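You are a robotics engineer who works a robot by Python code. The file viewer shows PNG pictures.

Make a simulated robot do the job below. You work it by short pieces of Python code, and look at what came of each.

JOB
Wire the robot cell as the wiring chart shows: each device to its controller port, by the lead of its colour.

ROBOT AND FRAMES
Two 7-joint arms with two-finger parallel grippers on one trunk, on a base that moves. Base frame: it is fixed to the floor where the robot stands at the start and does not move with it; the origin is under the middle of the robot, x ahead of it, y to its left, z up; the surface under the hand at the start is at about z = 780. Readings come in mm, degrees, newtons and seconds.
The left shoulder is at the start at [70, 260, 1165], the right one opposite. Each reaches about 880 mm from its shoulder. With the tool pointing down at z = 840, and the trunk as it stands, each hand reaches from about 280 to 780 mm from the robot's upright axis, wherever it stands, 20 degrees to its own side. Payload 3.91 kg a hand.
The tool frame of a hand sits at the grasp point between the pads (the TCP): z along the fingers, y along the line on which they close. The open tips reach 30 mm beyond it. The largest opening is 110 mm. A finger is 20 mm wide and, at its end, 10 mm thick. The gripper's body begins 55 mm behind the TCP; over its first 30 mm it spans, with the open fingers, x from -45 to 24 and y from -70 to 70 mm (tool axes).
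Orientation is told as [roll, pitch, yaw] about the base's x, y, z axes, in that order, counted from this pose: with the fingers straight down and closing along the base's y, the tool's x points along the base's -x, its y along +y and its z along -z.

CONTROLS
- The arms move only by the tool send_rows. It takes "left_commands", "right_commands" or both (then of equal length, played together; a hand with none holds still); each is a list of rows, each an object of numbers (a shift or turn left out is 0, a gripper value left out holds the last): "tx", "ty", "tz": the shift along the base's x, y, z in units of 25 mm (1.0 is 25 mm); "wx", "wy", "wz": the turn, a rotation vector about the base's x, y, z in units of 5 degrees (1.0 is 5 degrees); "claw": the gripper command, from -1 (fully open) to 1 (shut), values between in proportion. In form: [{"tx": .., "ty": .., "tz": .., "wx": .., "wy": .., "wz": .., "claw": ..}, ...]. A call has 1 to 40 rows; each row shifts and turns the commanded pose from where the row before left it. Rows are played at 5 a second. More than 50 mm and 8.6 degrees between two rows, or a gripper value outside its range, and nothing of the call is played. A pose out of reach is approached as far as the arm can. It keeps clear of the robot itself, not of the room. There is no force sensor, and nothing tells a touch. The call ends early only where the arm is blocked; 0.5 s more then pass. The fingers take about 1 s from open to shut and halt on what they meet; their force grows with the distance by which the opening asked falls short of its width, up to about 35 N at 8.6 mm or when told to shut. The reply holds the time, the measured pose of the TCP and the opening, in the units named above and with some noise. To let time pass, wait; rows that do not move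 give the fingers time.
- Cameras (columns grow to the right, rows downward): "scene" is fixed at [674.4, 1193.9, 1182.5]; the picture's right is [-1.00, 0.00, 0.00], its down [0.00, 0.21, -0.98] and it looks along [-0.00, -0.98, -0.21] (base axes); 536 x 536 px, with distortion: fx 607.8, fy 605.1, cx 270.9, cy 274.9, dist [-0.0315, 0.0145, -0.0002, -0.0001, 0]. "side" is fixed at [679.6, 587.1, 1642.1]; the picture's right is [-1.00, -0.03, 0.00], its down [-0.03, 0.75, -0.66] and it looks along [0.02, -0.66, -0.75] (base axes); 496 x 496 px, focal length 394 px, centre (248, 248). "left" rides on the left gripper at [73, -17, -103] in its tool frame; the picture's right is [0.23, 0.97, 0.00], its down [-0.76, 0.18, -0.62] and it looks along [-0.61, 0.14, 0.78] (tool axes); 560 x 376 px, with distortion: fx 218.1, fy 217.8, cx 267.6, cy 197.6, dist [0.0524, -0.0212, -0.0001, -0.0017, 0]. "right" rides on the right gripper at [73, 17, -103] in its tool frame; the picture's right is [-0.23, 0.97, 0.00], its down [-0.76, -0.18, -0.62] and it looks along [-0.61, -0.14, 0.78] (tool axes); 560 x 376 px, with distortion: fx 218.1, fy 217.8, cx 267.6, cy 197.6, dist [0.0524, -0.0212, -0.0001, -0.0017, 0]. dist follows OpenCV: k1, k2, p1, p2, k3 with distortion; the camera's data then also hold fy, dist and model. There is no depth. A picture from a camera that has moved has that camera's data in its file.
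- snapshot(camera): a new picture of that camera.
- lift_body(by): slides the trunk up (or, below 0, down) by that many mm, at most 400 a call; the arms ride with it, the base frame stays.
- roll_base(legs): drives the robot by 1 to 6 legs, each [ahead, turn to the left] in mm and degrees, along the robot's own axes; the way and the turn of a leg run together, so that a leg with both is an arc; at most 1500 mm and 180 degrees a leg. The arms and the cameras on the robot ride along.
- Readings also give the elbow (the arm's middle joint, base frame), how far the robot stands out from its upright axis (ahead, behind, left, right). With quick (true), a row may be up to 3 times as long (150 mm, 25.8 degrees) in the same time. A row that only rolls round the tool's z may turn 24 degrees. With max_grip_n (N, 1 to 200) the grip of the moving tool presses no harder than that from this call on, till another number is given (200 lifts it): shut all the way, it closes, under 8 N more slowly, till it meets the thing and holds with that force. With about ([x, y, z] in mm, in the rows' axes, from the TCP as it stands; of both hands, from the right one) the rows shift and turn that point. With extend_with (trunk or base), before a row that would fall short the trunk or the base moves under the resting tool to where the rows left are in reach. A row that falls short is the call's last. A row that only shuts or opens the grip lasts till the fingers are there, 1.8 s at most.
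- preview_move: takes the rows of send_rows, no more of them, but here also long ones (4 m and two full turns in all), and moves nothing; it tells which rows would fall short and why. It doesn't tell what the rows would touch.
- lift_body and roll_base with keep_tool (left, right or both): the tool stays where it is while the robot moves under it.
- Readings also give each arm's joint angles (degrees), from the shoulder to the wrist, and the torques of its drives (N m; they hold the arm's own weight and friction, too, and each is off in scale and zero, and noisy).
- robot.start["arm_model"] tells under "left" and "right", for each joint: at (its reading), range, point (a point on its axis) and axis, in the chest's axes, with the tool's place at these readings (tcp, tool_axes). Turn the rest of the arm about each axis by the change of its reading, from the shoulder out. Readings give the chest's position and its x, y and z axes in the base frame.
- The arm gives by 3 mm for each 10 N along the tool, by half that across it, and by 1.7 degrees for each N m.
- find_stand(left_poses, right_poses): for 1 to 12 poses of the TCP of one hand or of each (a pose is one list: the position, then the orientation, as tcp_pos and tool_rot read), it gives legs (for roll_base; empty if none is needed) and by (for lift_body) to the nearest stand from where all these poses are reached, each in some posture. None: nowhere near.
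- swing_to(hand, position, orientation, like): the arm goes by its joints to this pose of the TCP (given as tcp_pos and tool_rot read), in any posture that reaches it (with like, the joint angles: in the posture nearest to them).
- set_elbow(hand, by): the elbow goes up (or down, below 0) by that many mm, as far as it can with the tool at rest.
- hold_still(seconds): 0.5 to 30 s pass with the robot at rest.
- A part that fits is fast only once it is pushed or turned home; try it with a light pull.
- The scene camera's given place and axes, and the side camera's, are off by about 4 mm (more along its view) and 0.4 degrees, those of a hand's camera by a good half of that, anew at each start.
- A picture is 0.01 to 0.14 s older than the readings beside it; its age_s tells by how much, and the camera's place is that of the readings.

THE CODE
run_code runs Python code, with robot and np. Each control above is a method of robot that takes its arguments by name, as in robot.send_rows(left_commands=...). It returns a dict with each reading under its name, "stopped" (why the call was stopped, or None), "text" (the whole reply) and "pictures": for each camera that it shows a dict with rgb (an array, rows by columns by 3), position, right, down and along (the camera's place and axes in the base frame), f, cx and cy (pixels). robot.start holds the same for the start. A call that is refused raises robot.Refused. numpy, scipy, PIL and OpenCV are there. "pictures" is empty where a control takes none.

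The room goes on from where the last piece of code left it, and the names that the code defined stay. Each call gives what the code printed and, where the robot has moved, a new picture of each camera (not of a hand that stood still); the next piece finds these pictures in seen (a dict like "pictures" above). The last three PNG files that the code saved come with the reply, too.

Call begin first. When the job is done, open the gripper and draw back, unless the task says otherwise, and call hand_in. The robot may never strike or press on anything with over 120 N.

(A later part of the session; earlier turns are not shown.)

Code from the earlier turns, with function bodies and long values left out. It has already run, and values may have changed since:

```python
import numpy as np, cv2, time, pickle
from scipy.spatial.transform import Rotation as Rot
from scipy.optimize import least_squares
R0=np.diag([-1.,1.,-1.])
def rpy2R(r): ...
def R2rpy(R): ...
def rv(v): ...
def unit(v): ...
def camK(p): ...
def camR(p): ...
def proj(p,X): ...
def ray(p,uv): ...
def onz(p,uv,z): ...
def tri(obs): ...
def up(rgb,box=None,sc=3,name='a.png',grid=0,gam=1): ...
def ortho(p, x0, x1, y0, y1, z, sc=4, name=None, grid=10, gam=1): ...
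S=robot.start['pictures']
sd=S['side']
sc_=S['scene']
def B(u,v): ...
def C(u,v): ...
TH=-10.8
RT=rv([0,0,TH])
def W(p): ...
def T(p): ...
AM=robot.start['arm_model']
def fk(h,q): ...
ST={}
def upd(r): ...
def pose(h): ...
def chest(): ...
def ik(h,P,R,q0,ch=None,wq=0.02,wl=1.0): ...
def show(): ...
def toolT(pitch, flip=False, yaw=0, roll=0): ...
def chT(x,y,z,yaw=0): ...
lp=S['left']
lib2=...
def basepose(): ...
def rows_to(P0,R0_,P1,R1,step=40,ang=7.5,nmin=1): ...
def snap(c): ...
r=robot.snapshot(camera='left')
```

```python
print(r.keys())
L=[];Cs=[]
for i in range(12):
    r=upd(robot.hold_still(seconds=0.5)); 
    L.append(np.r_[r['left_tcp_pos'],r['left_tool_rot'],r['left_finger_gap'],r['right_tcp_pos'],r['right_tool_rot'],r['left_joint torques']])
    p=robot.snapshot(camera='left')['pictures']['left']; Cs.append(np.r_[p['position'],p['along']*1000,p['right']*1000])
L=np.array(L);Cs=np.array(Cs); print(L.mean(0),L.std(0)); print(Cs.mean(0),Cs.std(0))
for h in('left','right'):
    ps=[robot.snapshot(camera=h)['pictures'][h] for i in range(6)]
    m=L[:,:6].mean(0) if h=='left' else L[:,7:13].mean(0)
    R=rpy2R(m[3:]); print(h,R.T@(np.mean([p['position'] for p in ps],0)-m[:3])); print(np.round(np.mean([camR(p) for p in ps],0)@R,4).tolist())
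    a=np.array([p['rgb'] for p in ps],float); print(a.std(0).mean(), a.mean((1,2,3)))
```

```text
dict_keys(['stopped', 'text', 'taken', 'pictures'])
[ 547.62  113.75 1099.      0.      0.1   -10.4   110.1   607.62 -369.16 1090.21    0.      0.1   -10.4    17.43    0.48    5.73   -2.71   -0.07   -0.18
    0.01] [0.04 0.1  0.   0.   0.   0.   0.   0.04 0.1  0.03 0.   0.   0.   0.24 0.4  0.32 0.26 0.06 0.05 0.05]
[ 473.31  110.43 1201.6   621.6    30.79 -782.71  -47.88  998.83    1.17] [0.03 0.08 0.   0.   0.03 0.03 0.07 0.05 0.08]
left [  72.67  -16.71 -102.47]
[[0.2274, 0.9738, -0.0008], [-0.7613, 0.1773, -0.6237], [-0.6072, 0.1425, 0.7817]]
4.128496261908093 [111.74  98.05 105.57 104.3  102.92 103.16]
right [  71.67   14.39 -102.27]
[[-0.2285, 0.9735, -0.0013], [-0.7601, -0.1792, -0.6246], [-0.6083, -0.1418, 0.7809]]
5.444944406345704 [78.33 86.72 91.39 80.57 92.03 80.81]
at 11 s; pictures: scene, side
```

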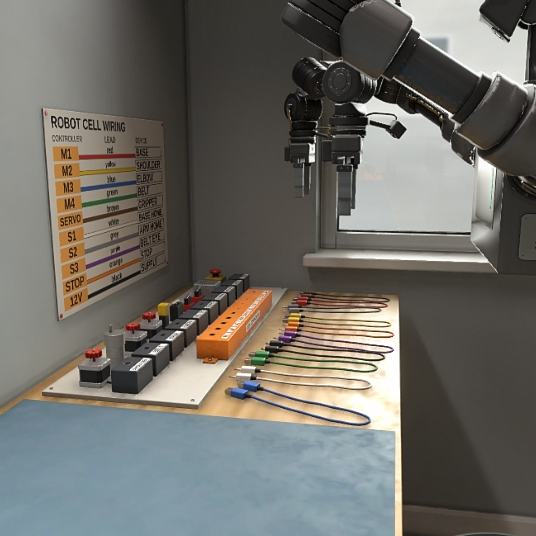

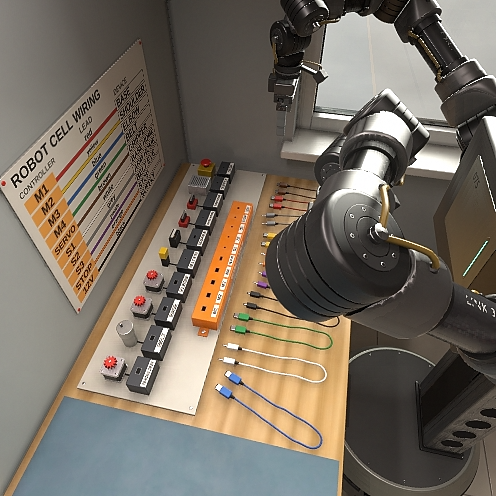

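```python
lib3 = r'''
def toolT(pitch,flip=False,yaw=0,roll=0):
    R=rv([0,0,yaw])@rv([roll,0,0])@rv([0,-pitch,0])@R0
    if flip: R=R@np.diag([-1.,-1,1])
    return RT@R
def chT(x,y,z,yaw=0): return (W([x,y,z]),RT@rv([0,0,yaw]))
CMD={}
def sync(h): CMD[h]=pose(h)
def send(L=None,Rr=None,check=True,**kw):
    a={}
    n=max(len(L or []),len(Rr or []))
    if L: a['left_commands']=list(L)+[{'tx':0.}]*(n-len(L))
    if Rr: a['right_commands']=list(Rr)+[{'tx':0.}]*(n-len(Rr))
    if check:
        pv=robot.preview_move(**a)
        if 'every row is in reach' not in pv['text']:
            raise RuntimeError('PREVIEW: '+pv['text'])
    r=upd(robot.send_rows(**a,**kw))
    for h,rows in(('left',L),('right',Rr)):
        if rows:
            P,R=CMD[h]
            for w in rows:
                P=P+25*np.array([w.get(k,0) for k in('tx','ty','tz')]); R=rv([5*w.get(k,0) for k in('wx','wy','wz')])@R
            CMD[h]=(P,R)
    if r['stopped']:
        for h in CMD: sync(h)
        raise RuntimeError('STOPPED: '+r['text'])
    return r
def go(h,Pt=None,R=None,step=35,ang=7,claw=None,nmin=1,**kw):
    P0,R0_=CMD[h]
    rows=rows_to(P0,R0_,P0 if Pt is None else W(Pt),R0_ if R is None else R,step,ang,nmin)
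    if claw is not None:
        for w in rows: w['claw']=claw
    for i in range(0,len(rows),40):
        r=send(rows[i:i+40],None,**kw) if h=='left' else send(None,rows[i:i+40],**kw)
    return r
def cp(h): return T(CMD[h][0])
def mp(h): return T(pose(h)[0])
def err(h):
    P,R=pose(h); return T(P-CMD[h][0]), T(np.degrees(Rot.from_matrix(R@CMD[h][1].T).as_rotvec()))
def snap(c,n=1):
    ps=[robot.snapshot(camera=c)['pictures'][c] for i in range(n)]
    p=dict(ps[-1])
    if n>1:
        a=np.array([q['rgb'] for q in ps],float); m=a.mean((1,2),keepdims=True)
        p['rgb']=np.clip((a/m*m.mean(0)).mean(0)+.5,0,255).astype(np.uint8)
        for k in('position','right','down','along'): p[k]=np.mean([q[k] for q in ps],0)
    if c in('left','right'): p['P'],p['R']=pose(c); p['hand']=c; p['cmd']=CMD.get(c); p['q']=ST[c+'_joint angles']; p['gap']=ST[c+'_finger_gap']
    return p
def orthoT(p,x0,x1,y0,y1,z,sc=4,name=None,grid=10,gam=1):
    q=dict(p)
    for k in('position','right','down','along'): q[k]=T(p[k])
    return ortho(q,x0,x1,y0,y1,z,sc,name,grid,gam)
def mount(p): return p['R'].T@(p['position']-p['P']), np.degrees(Rot.from_matrix(camR(p)@p['R']).as_rotvec())
'''
open('lib3.py','w').write(lib3); exec(lib3)
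sync('left'); sync('right')
q,e,pts=ik('left',W([760,300,1000]),toolT(30),[60,40,-80,90,-50,-40,60]); print(q,e,T(pts))
r=upd(robot.swing_to(hand='left',position=W([760,300,1000]).tolist(),orientation=R2rpy(toolT(30)).tolist(),like=q.tolist())); print(r['stopped']); show(); sync('left')
```

```text
[102.55  24.48 -94.63  99.94 -80.68 -17.62 164.28] 0.040871201082438254 [[ 208.4   318.41 1164.1 ]
 [ 207.89  390.81 1164.11]
 [ 308.39  438.53 1186.51]
 [ 556.15  521.94 1239.23]
 [ 647.66  306.39 1239.86]
 [ 665.1   300.01 1164.52]
 [ 692.61  300.02 1116.89]]
None
left T pos [759.83 300.09 999.6 ] rpyT [  0.1 -30.   -0.1] gap 110.1 q [104.1  24.3 -97.2 100.5 -78.9 -16.7 165.1] elbT [ 555.57  521.24 1247.4 ]
right T pos [ 665.9  -248.73 1090.3 ] rpyT [-0.   0.1  0.4] gap 109.4 q [ 132.2   41.2 -124.6   93.9  -83.9   30.   134.7] elbT [ 450.51 -357.72 1352.5 ]
base [161.7, 102.0, -10.6] chest [163.6, 101.2, 1163.2] t 17.9
at 18 s; pictures: scene, left, side
```

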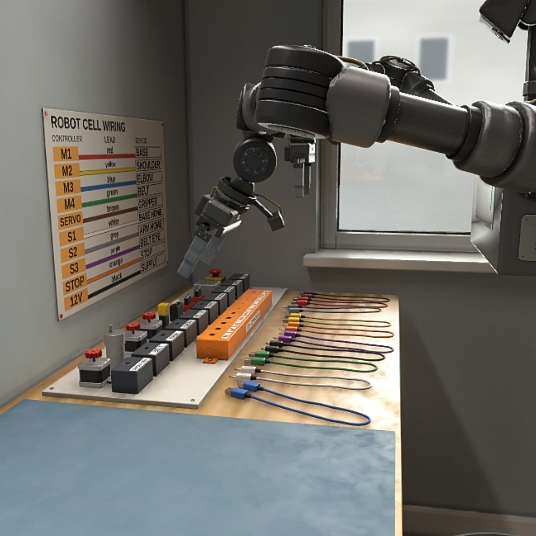

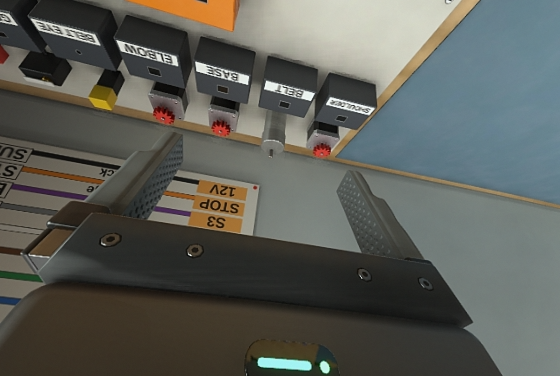

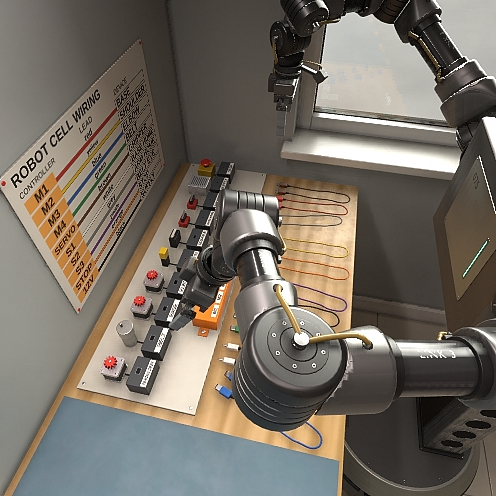

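```python
lib4 = r'''
def family(h,P,R,ch=None,n=40,seed=0):
    rng=np.random.default_rng(seed); rg=np.array(AM[h]['range']); out=[]
    for i in range(n):
        q0=rg[:,0]+rng.random(7)*(rg[:,1]-rg[:,0]); q0[0]=rng.uniform(20,130); q0[1]=rng.uniform(-20,70); q0[3]=rng.uniform(40,120)
        q,e,pts=ik(h,P,R,q0,ch,wq=0.005,wl=0)
        if e<0.7: out.append((q,T(pts[3])))
    out.sort(key=lambda a:a[0][2]); res=[]
    for q,e in out:
        if not any(np.abs(q-r[0]).max()<14 for r in res): res.append((q,e))
    return res
'''
open('lib4.py','w').write(lib4); exec(lib4)
for nm,P,R in [('pick L375',[640,390,800],toolT(58,True)),('pick L150',[640,150,800],toolT(58,True)),('dev405',[848,405,870],toolT(32)),('dev165',[848,165,870],toolT(32)),('ctl225',[757,225,870],toolT(32))]:
    print(nm)
    for q,e in family('left',W(P),R): print('  ',q.round(0),e.round(0))
```

```text
pick L375
   [  89.   18. -146.  124.  -70.  -86.   32.] [ 574.  494. 1132.]
   [  60.   42. -127.  124.   83.  -67. -143.] [456. 626. 996.]
   [  47.   46. -107.  124.   72.  -65. -147.] [410. 642. 961.]
   [  26.   45.  -77.  125.   57.  -63. -154.] [342. 639. 908.]
   [  14.   41.  -58.  125.   46.  -62. -158.] [298. 618. 872.]
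   [ -5. -18.  18. 125. -17. -60. 171.] [208. 283. 799.]
   [ 85. -22. 139. 124.  83. -87. -38.] [ 566.  271. 1109.]
pick L150
   [  68.    9. -122.  110.   26.  -98.  -85.] [ 553.  427. 1005.]
   [  64.   11. -114.  110.    9.  -97.  -76.] [543. 441. 989.]
   [  61.   13. -106.  111.   -5.  -97.  -69.] [534. 447. 974.]
   [ 56.  13. -96. 110. -26. -98. -59.] [519. 449. 951.]
   [ 49.  11. -83. 108. -52. -99. -45.] [497. 437. 919.]
   [  45.    9.  -76.  107.  -66. -101.  -39.] [482. 424. 901.]
   [  40.    6.  -66.  105.  -83. -104.  -32.] [461. 404. 879.]
   [  5. -14. -49. 107.  72. -43. 144.] [264. 279. 804.]
dev405
   [  97.   29. -119.   80.  -46.  -15.  141.] [ 552.  553. 1192.]
   [  91.   32. -105.   79.  -53.  -20.  134.] [ 547.  566. 1158.]
   [ 76.  32. -76.  76. -66. -32. 121.] [ 536.  571. 1090.]
   [ 68.  30. -57.  74. -73. -42. 113.] [ 530.  560. 1049.]
   [ 52.  15. -11.  70. -83. -71.  88.] [516. 488. 961.]
   [ 43.  -1.  -7.  79.  51. -90. -44.] [488. 379. 905.]
   [ 47.  -5.  -4.  74.  74. -86. -69.] [506. 355. 929.]
   [ 40.   0.   7.  83. -27. -91.  19.] [476. 399. 893.]
   [ 104.  -22.  134.   82.   38.  -10. -152.] [ 565.  272. 1227.]
dev165
   [  93.   -2. -113.   62.  -57.  -16.  155.] [ 587.  352. 1172.]
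   [ 58.  -4. -33.  60. -62. -77.  93.] [544. 350. 987.]
   [ 47. -12. -32.  68.  32. -86.   2.] [495. 297. 931.]
   [ 47.  -8. -29.  71.  -5. -88.  35.] [500. 323. 928.]
   [ 48. -18. -28.  62.  56. -81. -24.] [493. 261. 947.]
   [ 48.  -8. -27.  70. -19. -87.  47.] [506. 329. 934.]
   [ 51.  -7. -26.  67. -38. -86.  64.] [517. 336. 947.]
ctl225
   [  95.   12. -111.   94.  -65.  -28.  171.] [ 585.  442. 1186.]
   [  50.    7.  -66.   91.   83. -110.  -18.] [510. 409. 932.]
   [  46.    6.  -58.   94.   68. -106.  -10.] [492. 406. 910.]
   [  38.    3.  -42.   98.   33. -102.   10.] [459. 394. 877.]
   [  34.   -0.  -30.  100.    4. -101.   26.] [442. 375. 863.]
   [  32.   -8.  -14.   98.  -36. -102.   49.] [434. 336. 862.]
   [  35.  -16.    2.   93.  -71. -107.   69.] [443. 289. 881.]
at 18 s; pictures: none, as the robot has not moved
```

```python
PICS=[]
def view(h,Pt,R,n=3,**kw):
    go(h,Pt,R,**kw); upd(robot.hold_still(seconds=0.5)); p=snap(h,n); PICS.append(p)
    print(len(PICS)-1,'err',*err(h),'q',np.round(ST[h+'_joint angles']),'elb',T(ST[h+'_elbow']).round(),'ch',round(ST['chest position'][2]),'mount',mount(p)[0]); return p
p=view('left',[760,300,920],toolT(10))
p=view('left',[690,330,880],toolT(0))
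orthoT(p,620,730,250,420,788,7,'a.png')
orthoT(PICS[0],730,900,130,450,830,4.5,'b.png',grid=20)
```

```text
0 err [-0.82  0.28 -0.7 ] [-0.1  -0.    0.08] q [ 101.   18. -108.   82.  -72.    3.  154.] elb [ 571.  485. 1227.] ch 1163 mount [  71.64  -17.09 -102.77]
1 err [-0.13  0.62 -0.6 ] [-0.1 -0.   0.2] q [  99.   24. -111.   93.  -72.    8.  159.] elb [ 561.  519. 1214.] ch 1168 mount [  73.02  -18.83 -103.77]
at 21 s; pictures: scene, left, side, a.png, b.png
```

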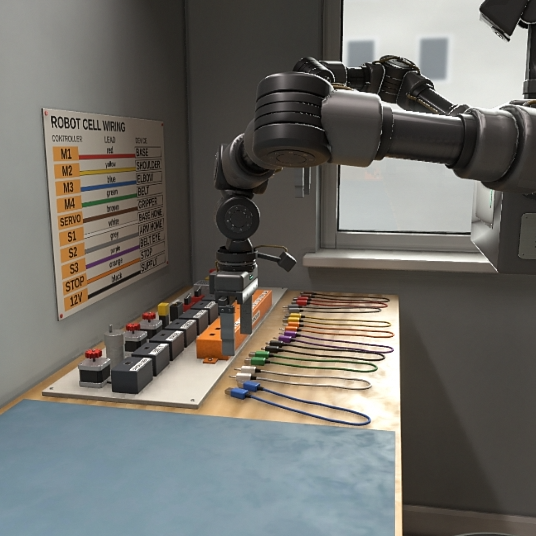

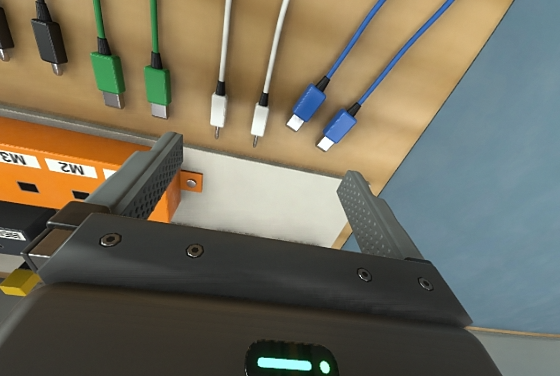

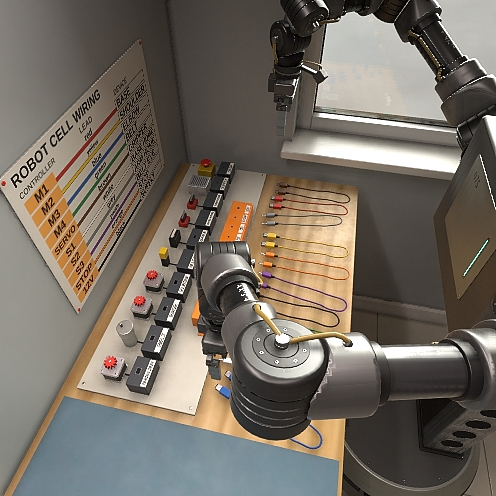

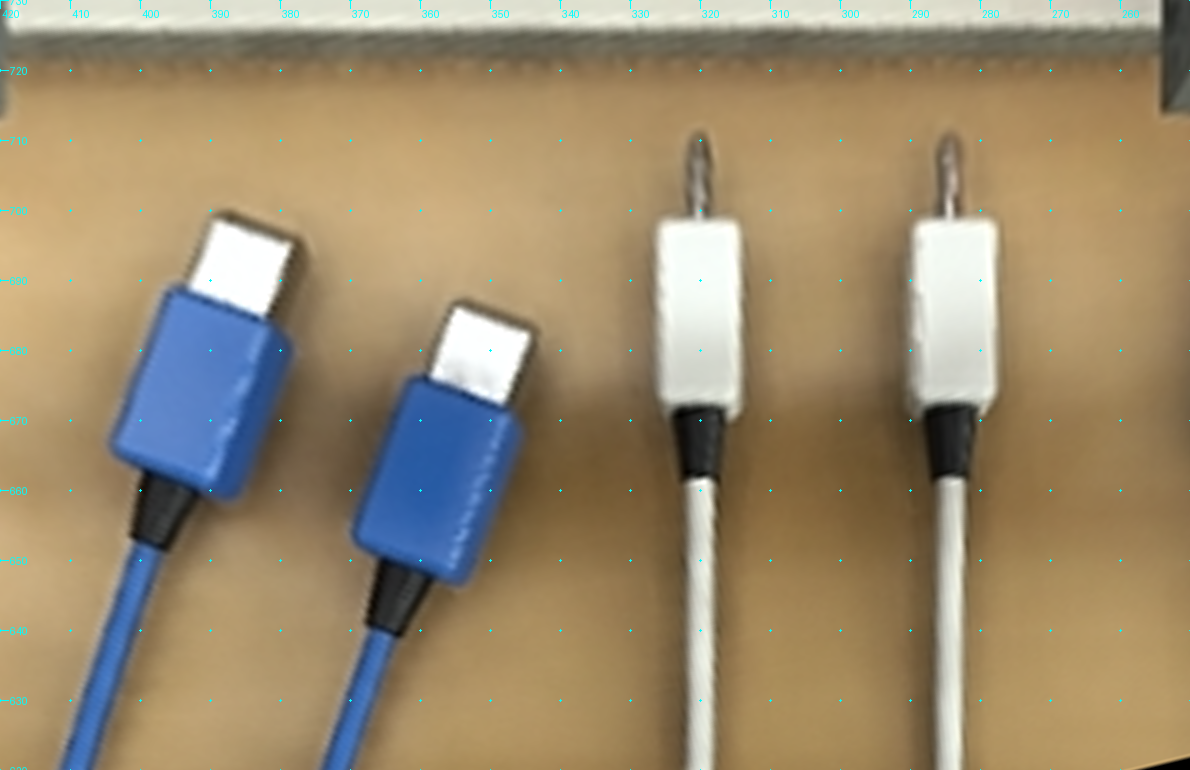

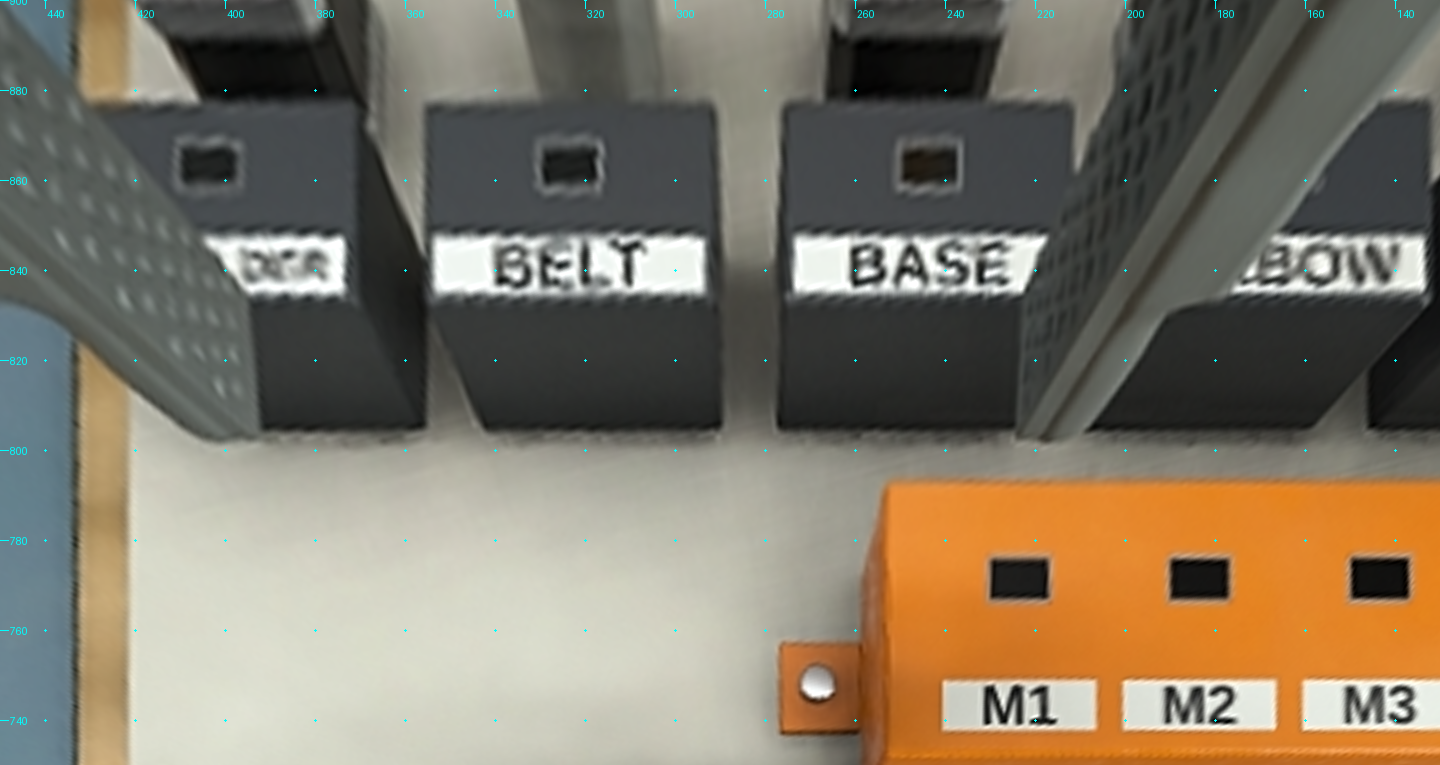

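```python
p=view('left',[720,300,910],toolT(0))
p=view('left',[810,200,880],toolT(-15),n=5)
orthoT(p,750,790,130,240,830,12,'a.png',gam=0.6)
p=view('left',[810,90,880],toolT(-15),n=5)
orthoT(p,750,790,10,120,830,12,'b.png',gam=0.6)
```

```text
2 err [ 0.43  0.62 -1.1 ] [-0.1 -0.1  0.1] q [ 101.   17. -110.   84.  -75.   12.  156.] elb [ 571.  478. 1228.] ch 1168 mount [  73.5   -18.48 -104.4 ]
Traceback (most recent call last):
  File "code11", line 3, in <module>
    p=view('left',[810,200,880],toolT(-15),n=5)
  File "code10", line 4, in view
    go(h,Pt,R,**kw); upd(robot.hold_still(seconds=0.5)); p=snap(h,n); PICS.append(p)
    ~~^^^^^^^^^^^^^
RuntimeError: PREVIEW: left hand would fall short: row 3, 4 (row 3: joint 3 at its end (1 is at the shoulder); short by 5.0 mm and 0.0 degrees; another posture of the arm reaches the last pose; with extend_with the robot looks for a place from which the rows are in reach)
at 23 s; pictures: scene, left, side
```

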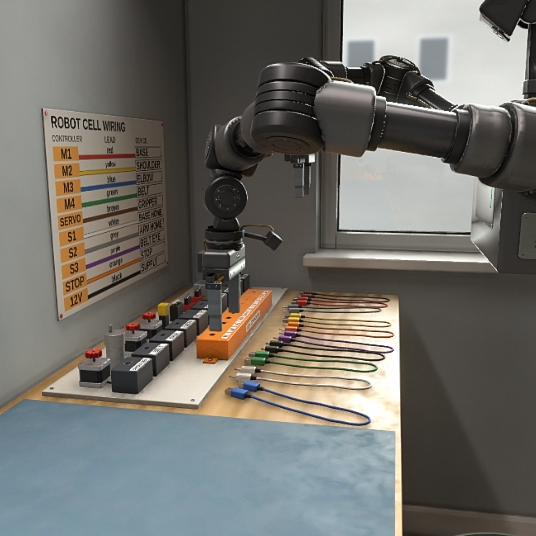

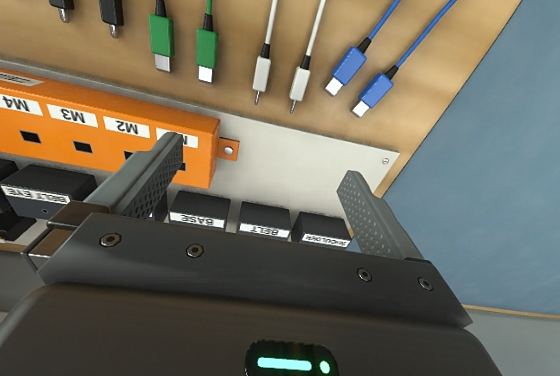

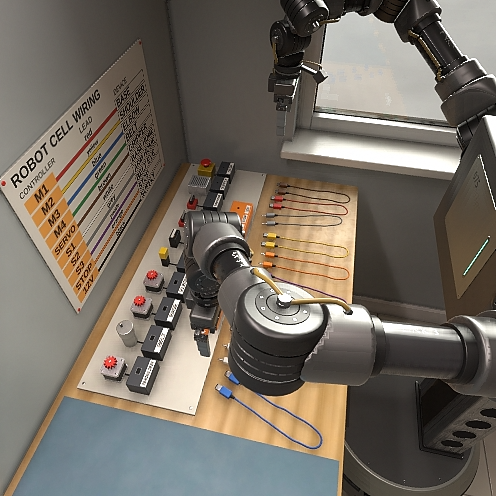

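```python
p=view('left',[730,230,920],toolT(0,yaw=-45))
p=view('left',[740,200,910],toolT(0,yaw=-90))
p=view('left',[740,200,900],toolT(0,yaw=-135))
p=view('left',[738,190,875],toolT(20,True),n=5)
orthoT(p,750,790,130,240,830,12,'a.png',gam=0.6)
p=view('left',[738,70,875],toolT(20,True),n=5)
orthoT(p,750,790,10,120,830,12,'b.png',gam=0.6)
```

```text
3 err [ 1.48 -1.18 -0.4 ] [0.28 0.14 0.1 ] q [ 105.    6. -117.   76.  -68.   21.  116.] elb [ 580.  404. 1253.] ch 1168 mount [  73.33  -16.38 -102.25]
4 err [0.8  0.26 2.2 ] [-0.1  0.2 -0. ] q [ 108.   -1. -126.   72.  -59.   28.   75.] elb [ 576.  362. 1258.] ch 1164 mount [  72.64  -17.3  -101.87]
5 err [ 0.98 -1.23  0.8 ] [0.14 0.28 0.3 ] q [ 107.   -2. -128.   72.  -58.   28.   31.] elb [ 572.  359. 1254.] ch 1165 mount [  74.11  -16.83 -103.74]
6 err [ 0.08  0.48 -0.4 ] [-0.  -0.   0.1] q [ 105.    2. -125.   90.  -55.   -5.   -2.] elb [ 581.  380. 1246.] ch 1165 mount [  73.1   -17.46 -103.97]
7 err [0.72 0.78 0.3 ] [ 0.  -0.   0.1] q [ 102.  -15. -122.   70.  -59.    2.   -2.] elb [ 566.  267. 1223.] ch 1165 mount [  73.39  -16.45 -103.01]
at 34 s; pictures: scene, left, side, a.png, b.png
```

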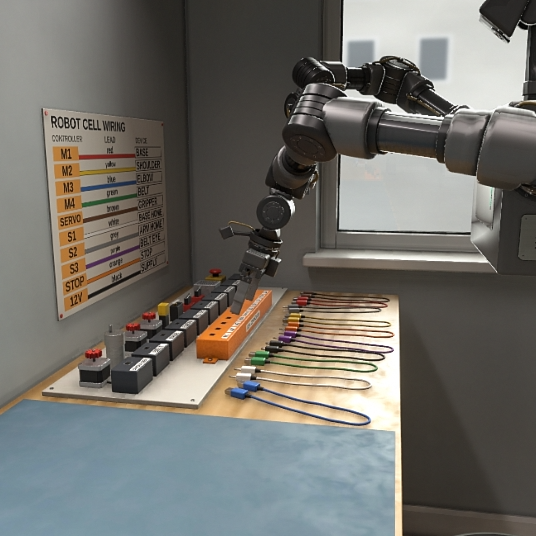

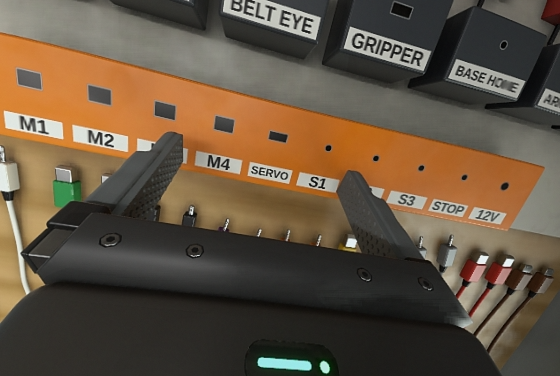

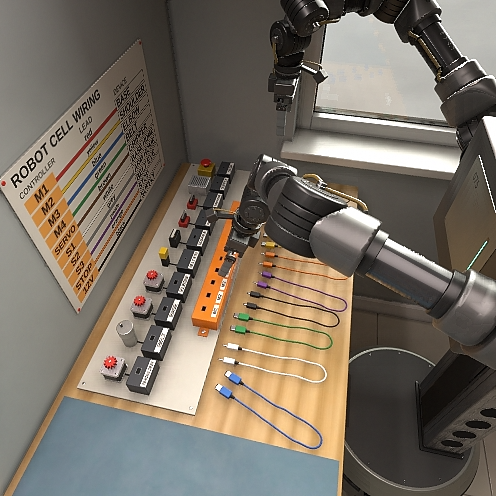

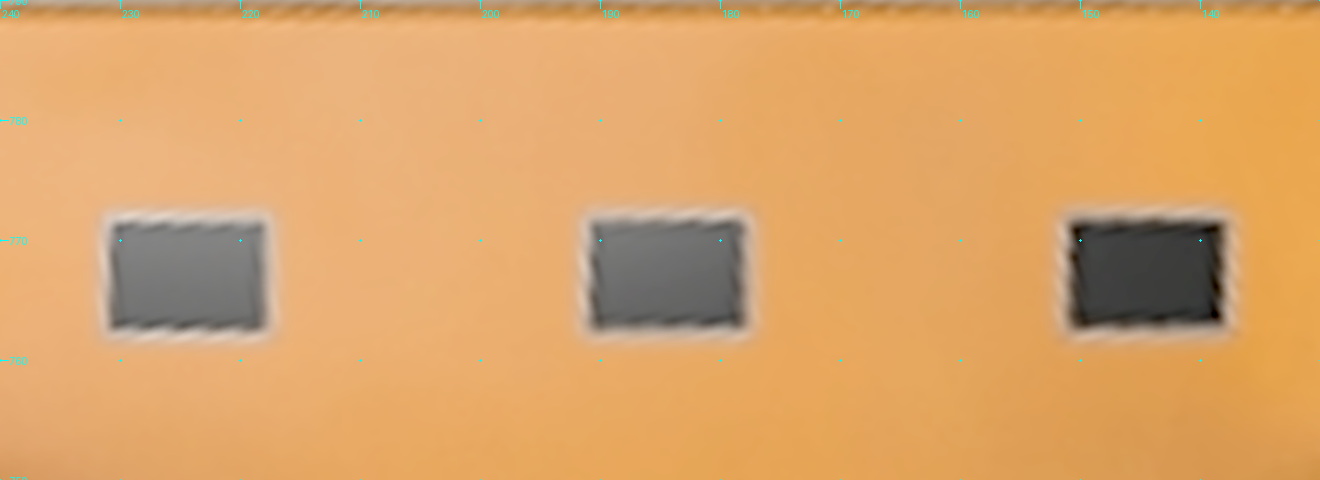

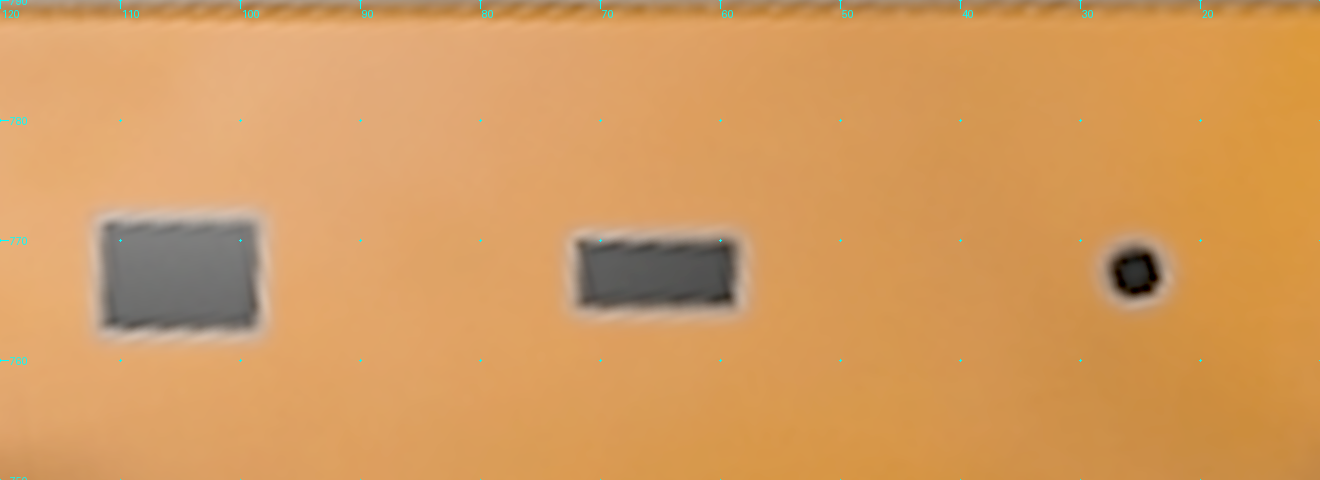

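```python
p=view('left',[790,130,900],toolT(35,True))
p=view('left',[800,300,900],toolT(25,True))
p=view('left',[720,330,930],toolT(40,True))
p=view('right',[700,-170,1000],toolT(10))
p=view('right',[770,-150,920],toolT(15))
p=view('right',[830,-200,910],toolT(25))
orthoT(p,820,900,-350,-50,830,5,'a.png',grid=20)
```

```text
8 err [ 1.99 -1.72  1.3 ] [-0.   0.   0.2] q [ 103.   -6. -122.   79.  -57.  -16.   -3.] elb [ 576.  325. 1232.] ch 1163 mount [  71.25  -18.99 -102.1 ]
9 err [-1.17  1.12 -1.  ] [-0.18  0.2  -0.08] q [ 105.   16. -125.   87.  -52.   -7.  -19.] elb [ 569.  475. 1248.] ch 1166 mount [  72.74  -17.79 -103.6 ]
10 err [-0.84 -0.3  -0.4 ] [-0.08  0.1   0.04] q [ 110.   25. -125.  118.  -58.  -35.   -2.] elb [ 547.  527. 1273.] ch 1164 mount [  73.39  -17.5  -103.95]
11 err [-1.65  1.47  0.6 ] [ 0.1  -0.2   0.12] q [ 121.   38. -121.  104.  -68.   11.  155.] elb [ 492. -339. 1312.] ch 1164 mount [  70.85   16.04 -102.44]
12 err [ 1.45  0.1  -1.2 ] [-0.1   0.   -0.03] q [ 108.   31. -123.   90.  -59.    3.  149.] elb [ 540. -299. 1255.] ch 1166 mount [  72.73   15.78 -102.23]
13 err [ 1.49  0.06 -0.3 ] [ 0.18 -0.2  -0.02] q [ 104.   35. -122.   81.  -51.   -4.  138.] elb [ 532. -324. 1228.] ch 1167 mount [  74.61   15.72 -101.15]
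at 44 s; pictures: scene, right, left, side, a.png
```

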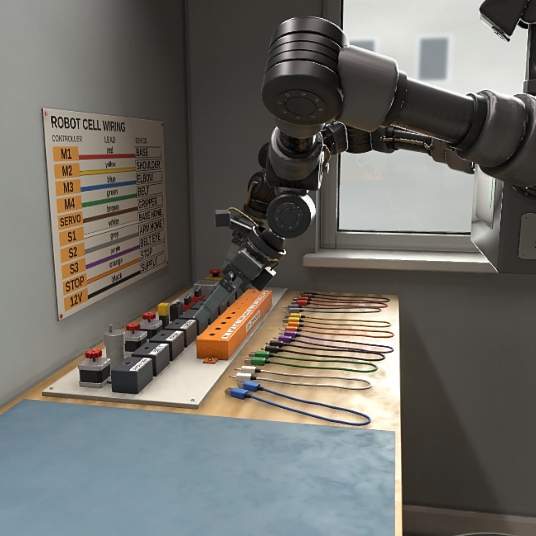

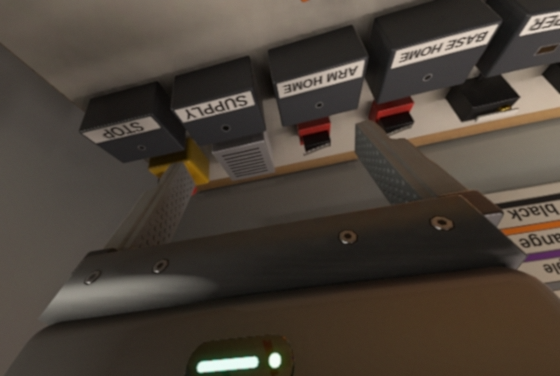

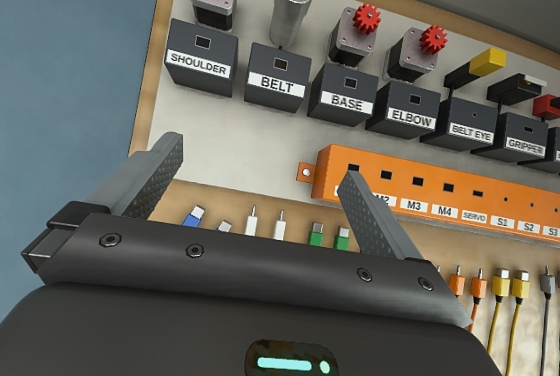

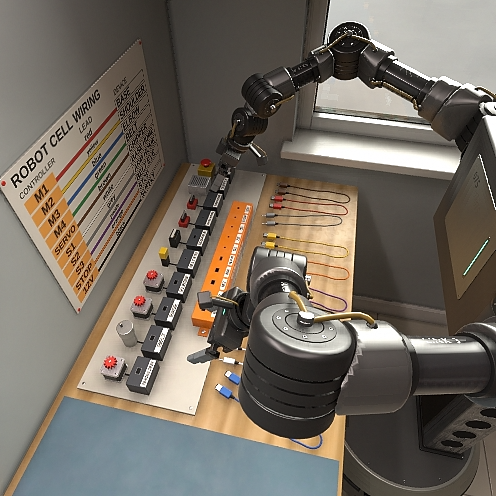

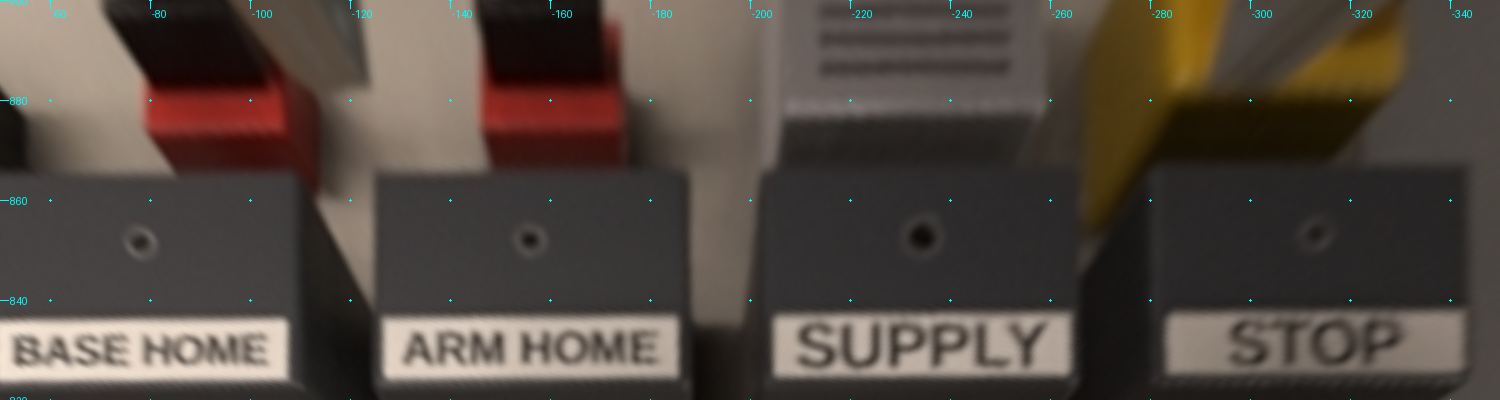

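```python
p=view('right',[760,-40,900],toolT(25))
p=view('right',[770,-60,890],toolT(5))
p=view('right',[750,-60,910],toolT(0,yaw=45))
p=view('right',[760,-60,910],toolT(0,yaw=90))
p=view('right',[750,-60,910],toolT(0,yaw=135))
p=view('right',[738,-70,875],toolT(20,True),n=5)
p=view('right',[738,40,890],toolT(25,True),n=5)
p=view('right',[800,-100,900],toolT(30,True),n=5)
p=view('right',[790,-230,910],toolT(30,True),n=5)
p=view('right',[680,-200,900],toolT(25,True),n=5)
orthoT(p,640,730,-340,-110,788,6,'a.png',gam=0.7)
pickle.dump(PICS,open('pics.pk','wb'))
```

```text
14 err [ 0.27 -0.05 -1.6 ] [ 0.18 -0.2  -0.02] q [ 103.   22. -116.   98.  -61.  -16.  165.] elb [ 570. -243. 1233.] ch 1165 mount [  72.11   14.94 -102.29]
15 err [-0.4   1.47  0.2 ] [-0. -0. -0.] q [ 101.   17. -117.   76.  -67.   12.  150.] elb [ 576. -213. 1221.] ch 1164 mount [  73.47   14.89 -101.59]
16 err [-0.38 -0.51  0.8 ] [ 0.07 -0.07  0.1 ] q [ 108.   16. -126.   80.  -62.   22.  109.] elb [ 571. -204. 1259.] ch 1164 mount [  75.05   15.   -101.63]
17 err [ 0.11 -0.54 -0.8 ] [ 0.   0.2 -0.1] q [ 108.   14. -128.   76.  -61.   25.   63.] elb [ 572. -194. 1258.] ch 1164 mount [  75.66   16.74 -101.54]
18 err [ 0.6  -0.32 -1.  ] [0.07 0.35 0.1 ] q [ 108.   15. -127.   79.  -62.   23.   19.] elb [ 571. -201. 1263.] ch 1164 mount [  73.83   18.04 -102.03]
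19 err [0.75 0.8  0.5 ] [-0.  -0.1 -0.1] q [ 105.   24. -124.  100.  -55.  -11.  -15.] elb [ 562. -255. 1236.] ch 1165 mount [  72.27   19.41 -103.04]
20 err [ 2.46  0.87 -0.8 ] [-0.09  0.2  -0.24] q [ 104.    9. -119.   96.  -61.  -14.   -3.] elb [ 583. -160. 1240.] ch 1165 mount [  72.68   18.27 -101.77]
21 err [ 1.28  2.93 -0.3 ] [-0.26  0.2   0.05] q [ 106.   26. -125.   93.  -50.  -15.  -24.] elb [ 554. -272. 1242.] ch 1163 mount [  73.74   19.53 -101.03]
22 err [ 1.59  0.16 -0.  ] [-0.26  0.2   0.05] q [ 106.   44. -124.   94.  -48.  -13.  -41.] elb [ 497. -373. 1234.] ch 1168 mount [  74.1    19.1  -102.44]
23 err [ 1.85  0.53 -0.4 ] [-0.18  0.2  -0.08] q [ 108.   49. -121.  118.  -59.  -20.  -25.] elb [ 475. -397. 1231.] ch 1161 mount [  72.32   18.56 -101.57]
at 66 s; pictures: scene, right, side, a.png
```

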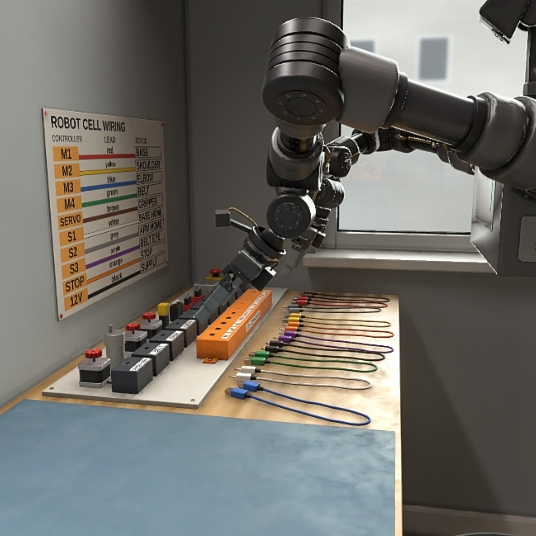

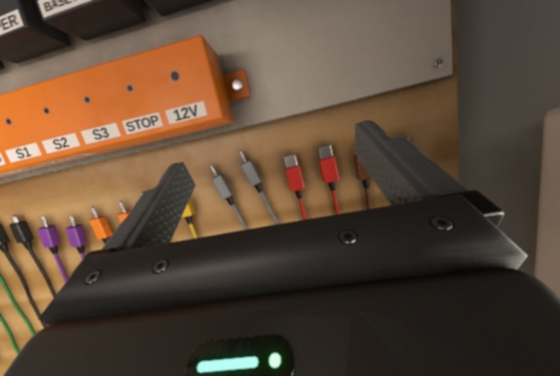

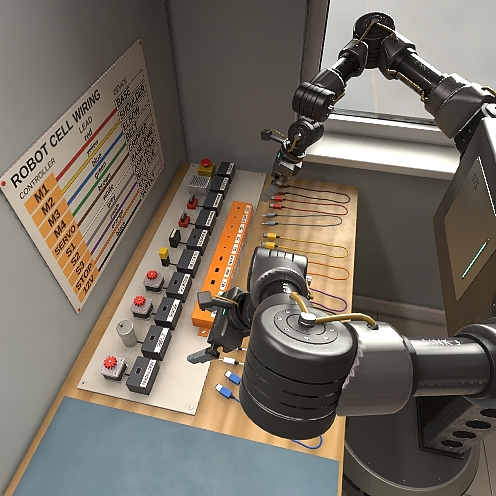

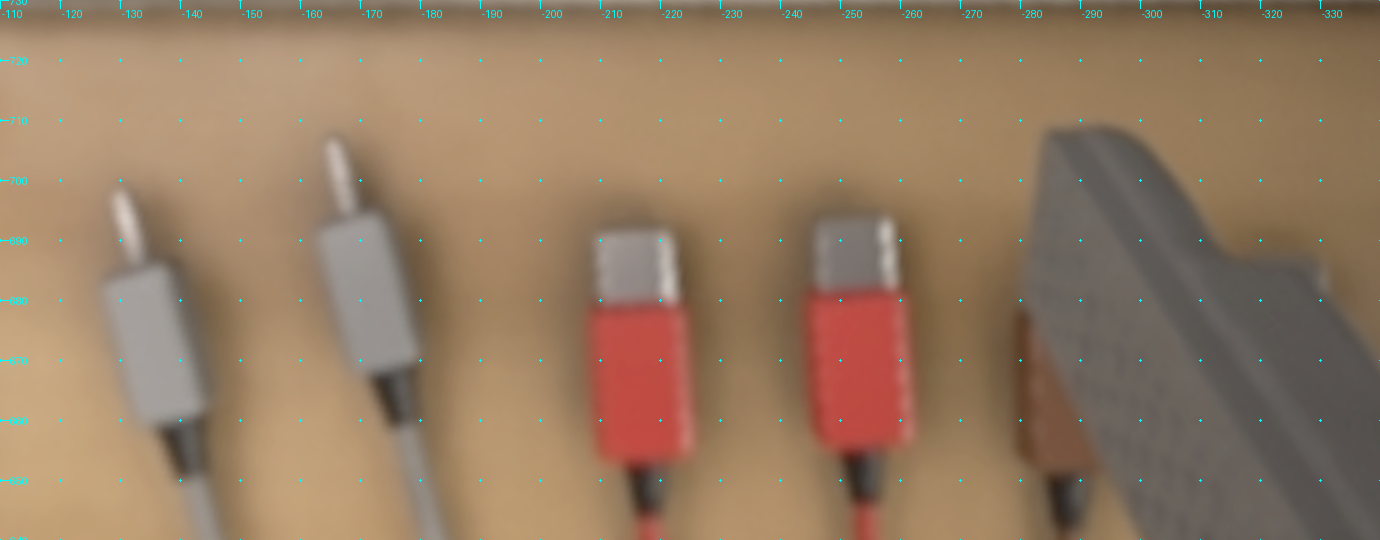

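```python
lib5 = r'''
CT=['M1','M2','M3','M4','SERVO','S1','S2','S3','cSTOP','12V']
DV=['SHOULDER','BELT','BASE','ELBOW','BELTEYE','GRIPPER','BASEHOME','ARMHOME','SUPPLY','dSTOP']
KIND=dict(zip(CT,'MMMMUJJJJB')); KIND.update(zip(DV,'MMMMJUJJBJ'))
HOLE={'M':(8.8,12.8),'U':(5.3,12.8),'J':(4.2,4.2),'B':(6.0,6.0)}
def patch(p,X,hx,hy,sc=4):
    xs=X[0]+hx-(np.arange(int(2*hx*sc))+.5)/sc; ys=X[1]+hy-(np.arange(int(2*hy*sc))+.5)/sc
    A,Bq=np.meshgrid(xs,ys,indexing='ij')
    uv=proj(p,W(np.stack([A,Bq,np.full_like(A,X[2])],-1))).astype(np.float32)
    return cv2.remap(p['rgb'],uv[...,0],uv[...,1],cv2.INTER_CUBIC).astype(np.float32),uv
def shape(hx,hy,a,b,rnd,sc=4):
    xs=hx-(np.arange(int(2*hx*sc))+.5)/sc; ys=hy-(np.arange(int(2*hy*sc))+.5)/sc
    A,Bq=np.meshgrid(xs,ys,indexing='ij')
    if rnd: return np.clip((a/2-np.hypot(A,Bq))*sc+.5,0,1)
    return np.clip((a/2-abs(A))*sc+.5,0,1)*np.clip((b/2-abs(Bq))*sc+.5,0,1)
def subpeak(m):
    i,j=np.unravel_index(np.argmax(m),m.shape)
    if i in(0,m.shape[0]-1) or j in(0,m.shape[1]-1): return i,j,-1
    di=.5*(m[i-1,j]-m[i+1,j])/(m[i-1,j]-2*m[i,j]+m[i+1,j]); dj=.5*(m[i,j-1]-m[i,j+1])/(m[i,j-1]-2*m[i,j]+m[i,j+1])
    return i+di,j+dj,m[i,j]
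GM={}
def gmask(h):
    if h not in GM:
        m=np.zeros((376,560),np.uint8)
        if h=='left': pts=[(0,280),(18,245),(45,205),(75,198),(130,150),(165,128),(186,132),(186,168),(152,218),(355,245),(334,188),(347,166),(363,168),(392,200),(440,260),(478,325),(515,376),(0,376)]
        else: pts=[(0,370),(38,315),(78,250),(100,245),(165,165),(183,160),(197,178),(172,238),(380,200),(353,155),(354,120),(375,118),(420,145),(468,188),(506,205),(530,255),(560,285),(560,376),(0,376)]
        cv2.fillPoly(m,[np.array(pts,np.int32)],1); GM[h]=m
    return GM[h]
def findfeat(p,name,X,rng=5,usemask=True,sc=4):
    lab=name.startswith('L_'); nm=name[2:] if lab else name; dev=nm in DV
    if lab: a,b=(13,60) if dev else (11,34); hx,hy=a/2+1.5,b/2+(1 if dev else 2)
    else: a,b=HOLE[KIND[nm]]; hx,hy=np.ceil(a/2+3),np.ceil(b/2+3)
    im,uv=patch(p,X,hx+rng,hy+rng,sc)
    px=np.linalg.norm(W(X)-p['position'])/p['f']
    bl=max(.3,px*(.75 if p.get('hand')=='right' else .45))*sc
    rnd=(not lab) and KIND[nm] in 'JB'
    if lab:
        t=shape(hx,hy,a,b,False,sc); g=im[...,2] if not dev else im.mean(2)
        g=cv2.morphologyEx(g,cv2.MORPH_CLOSE,np.ones((3*sc+1,3*sc+1)))
    elif dev:
        t=1.0*shape(hx,hy,a+1.8,b+1.8,rnd,sc)-1.6*shape(hx,hy,a,b,rnd,sc); g=im.mean(2)
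    else:
        t=-shape(hx,hy,a+.3,b+.3,rnd,sc); g=im[...,0]
    t=cv2.GaussianBlur(t.astype(np.float32),(0,0),bl)
    m=cv2.matchTemplate(np.ascontiguousarray(g),t,cv2.TM_CCOEFF_NORMED); i,j,s=subpeak(m)
    Y=np.array([X[0]+rng-i/sc,X[1]+rng-j/sc,X[2]])
    c=proj(p,W([Y+[dx*hx,dy*hy,0] for dx in(-1,0,1) for dy in(-1,-.5,0,.5,1)]))
    if (c<2).any() or (c[:,0]>p['rgb'].shape[1]-3).any() or (c[:,1]>p['rgb'].shape[0]-3).any(): s=-1
    elif usemask and gmask(p['hand'])[c[:,1].astype(int),c[:,0].astype(int)].any(): s=-1
    return Y,proj(p,W(Y)),s
'''
open('lib5.py','w').write(lib5); exec(lib5)
FE={}
for i,n in enumerate(CT): FE[n]=np.array([768,224-40*i,829.]); FE['L_'+n]=np.array([740,224-40*i,829.])
for i,n in enumerate(DV): FE[n]=np.array([859,404-80*i,829.]); FE['L_'+n]=np.array([837,404-80*i,829.])
OBS=[]
for k,p in enumerate(PICS):
    o=[]
    for n,X in FE.items():
        v=W(X)-p['position']
        if np.linalg.norm(v)>300 or -unit(v)[2]<0.5: continue
        Y,uv,s=findfeat(p,n,X,rng=11)
        if s>0.7: o.append((k,n,uv,s,Y-X))
    if o:
        d=np.array([a[4] for a in o]); print(k,p['hand'],len(o),np.median(d,0)[:2],d.std(0)[:2])
    OBS+=o
```

```text
0 left 9 [ 3.89 -0.95] [0.65 0.4 ]
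1 left 1 [ 4.03 -2.8 ] [0. 0.]
2 left 3 [ 3.16 -1.25] [0.1  0.14]
3 left 9 [ 1.89 -2.35] [0.13 0.21]
4 left 10 [ 0.84 -2.35] [0.58 0.19]
5 left 11 [-0.3  -1.57] [0.84 0.22]
6 left 13 [-0.7  -0.14] [0.58 0.36]
7 left 17 [-0.61  1.1 ] [0.56 0.13]
8 left 12 [-0.69  0.85] [0.31 0.85]
9 left 9 [-0.91  1.05] [0.34 0.43]
10 left 7 [-0.79  1.82] [0.27 0.11]
11 right 2 [-3.49 -0.44] [0.19 0.06]
12 right 10 [-4.98 -0.72] [0.56 0.34]
13 right 8 [-5.64  0.72] [0.63 1.26]
14 right 14 [-4.47 -0.79] [0.49 0.53]
15 right 17 [-4.76 -0.22] [0.89 0.36]
16 right 12 [-2.8  -4.96] [1.39 0.74]
17 right 8 [-0.28 -7.82] [1.19 0.29]
18 right 12 [ 4.51 -5.51] [0.57 0.59]
19 right 13 [5.36 1.04] [1.2 2.7]
20 right 17 [ 6.57 -1.63] [1.07 2.41]
21 right 12 [ 7.15 -0.56] [1.39 2.26]
22 right 8 [9.21 0.52] [0.55 2.81]
23 right 8 [6.29 0.97] [0.44 0.99]
at 66 s; pictures: none, as the robot has not moved
```

```python
lib6 = r'''
def corr(p,c):
    # c: mount correction in camera axes (3 mm, 3 deg)
    q=dict(p); Rc=camR(p); q['position']=p['position']+Rc.T@c[:3]
    R2=rv(c[3:6]).T@Rc; q['right'],q['down'],q['along']=R2
    return q
'''
open('lib6.py','w').write(lib6); exec(lib6)
M0={h:(np.array([72.9,-17.1*s,-102.9]),None) for h,s in(('left',1),('right',-1))}
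for h in M0: M0[h]=(M0[h][0],np.mean([camR(p)@p['R'] for p in PICS if p['hand']==h],0))
def src(p,mode):
    if mode=='cam': return p
    P,R=(p['P'],p['R']) if mode=='tcp' else p['cmd']
    q=dict(p); m,Rm=M0[p['hand']]; q['position']=P+R@m; q['right'],q['down'],q['along']=Rm@R.T; return q
def BA(mode,OBS,FE):
    names=sorted({o[1] for o in OBS}); ix={n:i for i,n in enumerate(names)}
    ks=sorted({o[0] for o in OBS}); by={k:([ix[o[1]] for o in OBS if o[0]==k],np.array([o[2] for o in OBS if o[0]==k])) for k in ks}
    ps={k:src(PICS[k],mode) for k in ks}
    def f(x):
        X=W(x[12:].reshape(-1,3)); r=[]
        for k in ks:
            c=x[:6] if ps[k]['hand']=='left' else x[6:12]
            r.append((proj(corr(ps[k],c),X[by[k][0]])-by[k][1]).ravel())
        Z=x[12:].reshape(-1,3)[:,2]
        return np.r_[np.concatenate(r),0.05*(Z-Z.mean())]
    x0=np.r_[np.zeros(12),np.concatenate([FE[n] for n in names])]
    s=least_squares(f,x0,loss='soft_l1',f_scale=0.3)
    r=s.fun[:-len(names)].reshape(-1,2)
    print(mode,'median res',np.median(np.linalg.norm(r,axis=1)),'L',s.x[:6],'R',s.x[6:12])
    return s.x[:6],s.x[6:12],{n:s.x[12:].reshape(-1,3)[i] for n,i in ix.items()},r
for mode in('tcp','cmd','cam'):
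    cL,cR,F2,res=BA(mode,OBS,FE)
for n in CT+DV: print(n,F2.get(n),F2.get('L_'+n))
```

```text
tcp median res 0.6837258175306338 L [ 0.84 -2.33 -1.35 -0.25  0.02 -0.07] R [-0.36  3.7   5.24  0.08  0.16  0.27]
cmd median res 0.7247355326568937 L [ 2.19 -4.21 -0.68 -0.6  -0.2   0.06] R [-0.08  0.79  6.62 -0.28  0.07  0.33]
cam median res 0.6064528369855252 L [ 0.45 -1.65 -0.95  0.02  0.16  0.18] R [-0.49  3.27  3.68 -0.29  0.19  0.45]
M1 [769.14 224.06 829.18] [741.25 223.83 828.46]
M2 [769.16 183.9  828.98] [741.31 183.74 828.57]
M3 [769.08 143.76 828.87] [740.95 144.36 829.43]
M4 [769.07 103.96 829.2 ] [741.15 104.23 829.41]
SERVO [769.14  63.22 829.75] [741.    64.04 828.33]
S1 [769.04  22.88 829.94] [741.    22.64 829.61]
S2 [769.1  -17.17 829.66] [740.92 -17.53 829.71]
S3 [769.13 -57.24 829.11] [740.89 -57.37 829.42]
cSTOP [769.1  -97.4  829.19] [741.   -97.29 829.3 ]
12V [ 769.15 -137.5   829.24] [ 741.09 -137.31  829.31]
SHOULDER [859.57 403.06 831.18] [838.03 403.25 829.83]
BELT [862.2  324.23 827.46] [838.01 324.11 830.37]
BASE [860.77 243.95 828.9 ] [838.66 243.85 828.64]
ELBOW [861.39 163.59 828.19] [838.91 164.11 829.02]
BELTEYE [861.69  82.98 829.24] [839.14  83.48 829.82]
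GRIPPER [861.34   3.21 828.78] [839.4    4.21 828.82]
BASEHOME [861.48 -76.73 829.28] [839.16 -75.93 829.7 ]
ARMHOME [ 860.85 -157.09  830.  ] [ 840.18 -155.82  828.45]
SUPPLY [ 861.44 -237.36  829.3 ] [ 839.39 -236.42  829.26]
dSTOP [ 863.8  -319.07  825.6 ] [ 840.78 -317.84  826.11]
at 66 s; pictures: none, as the robot has not moved
```

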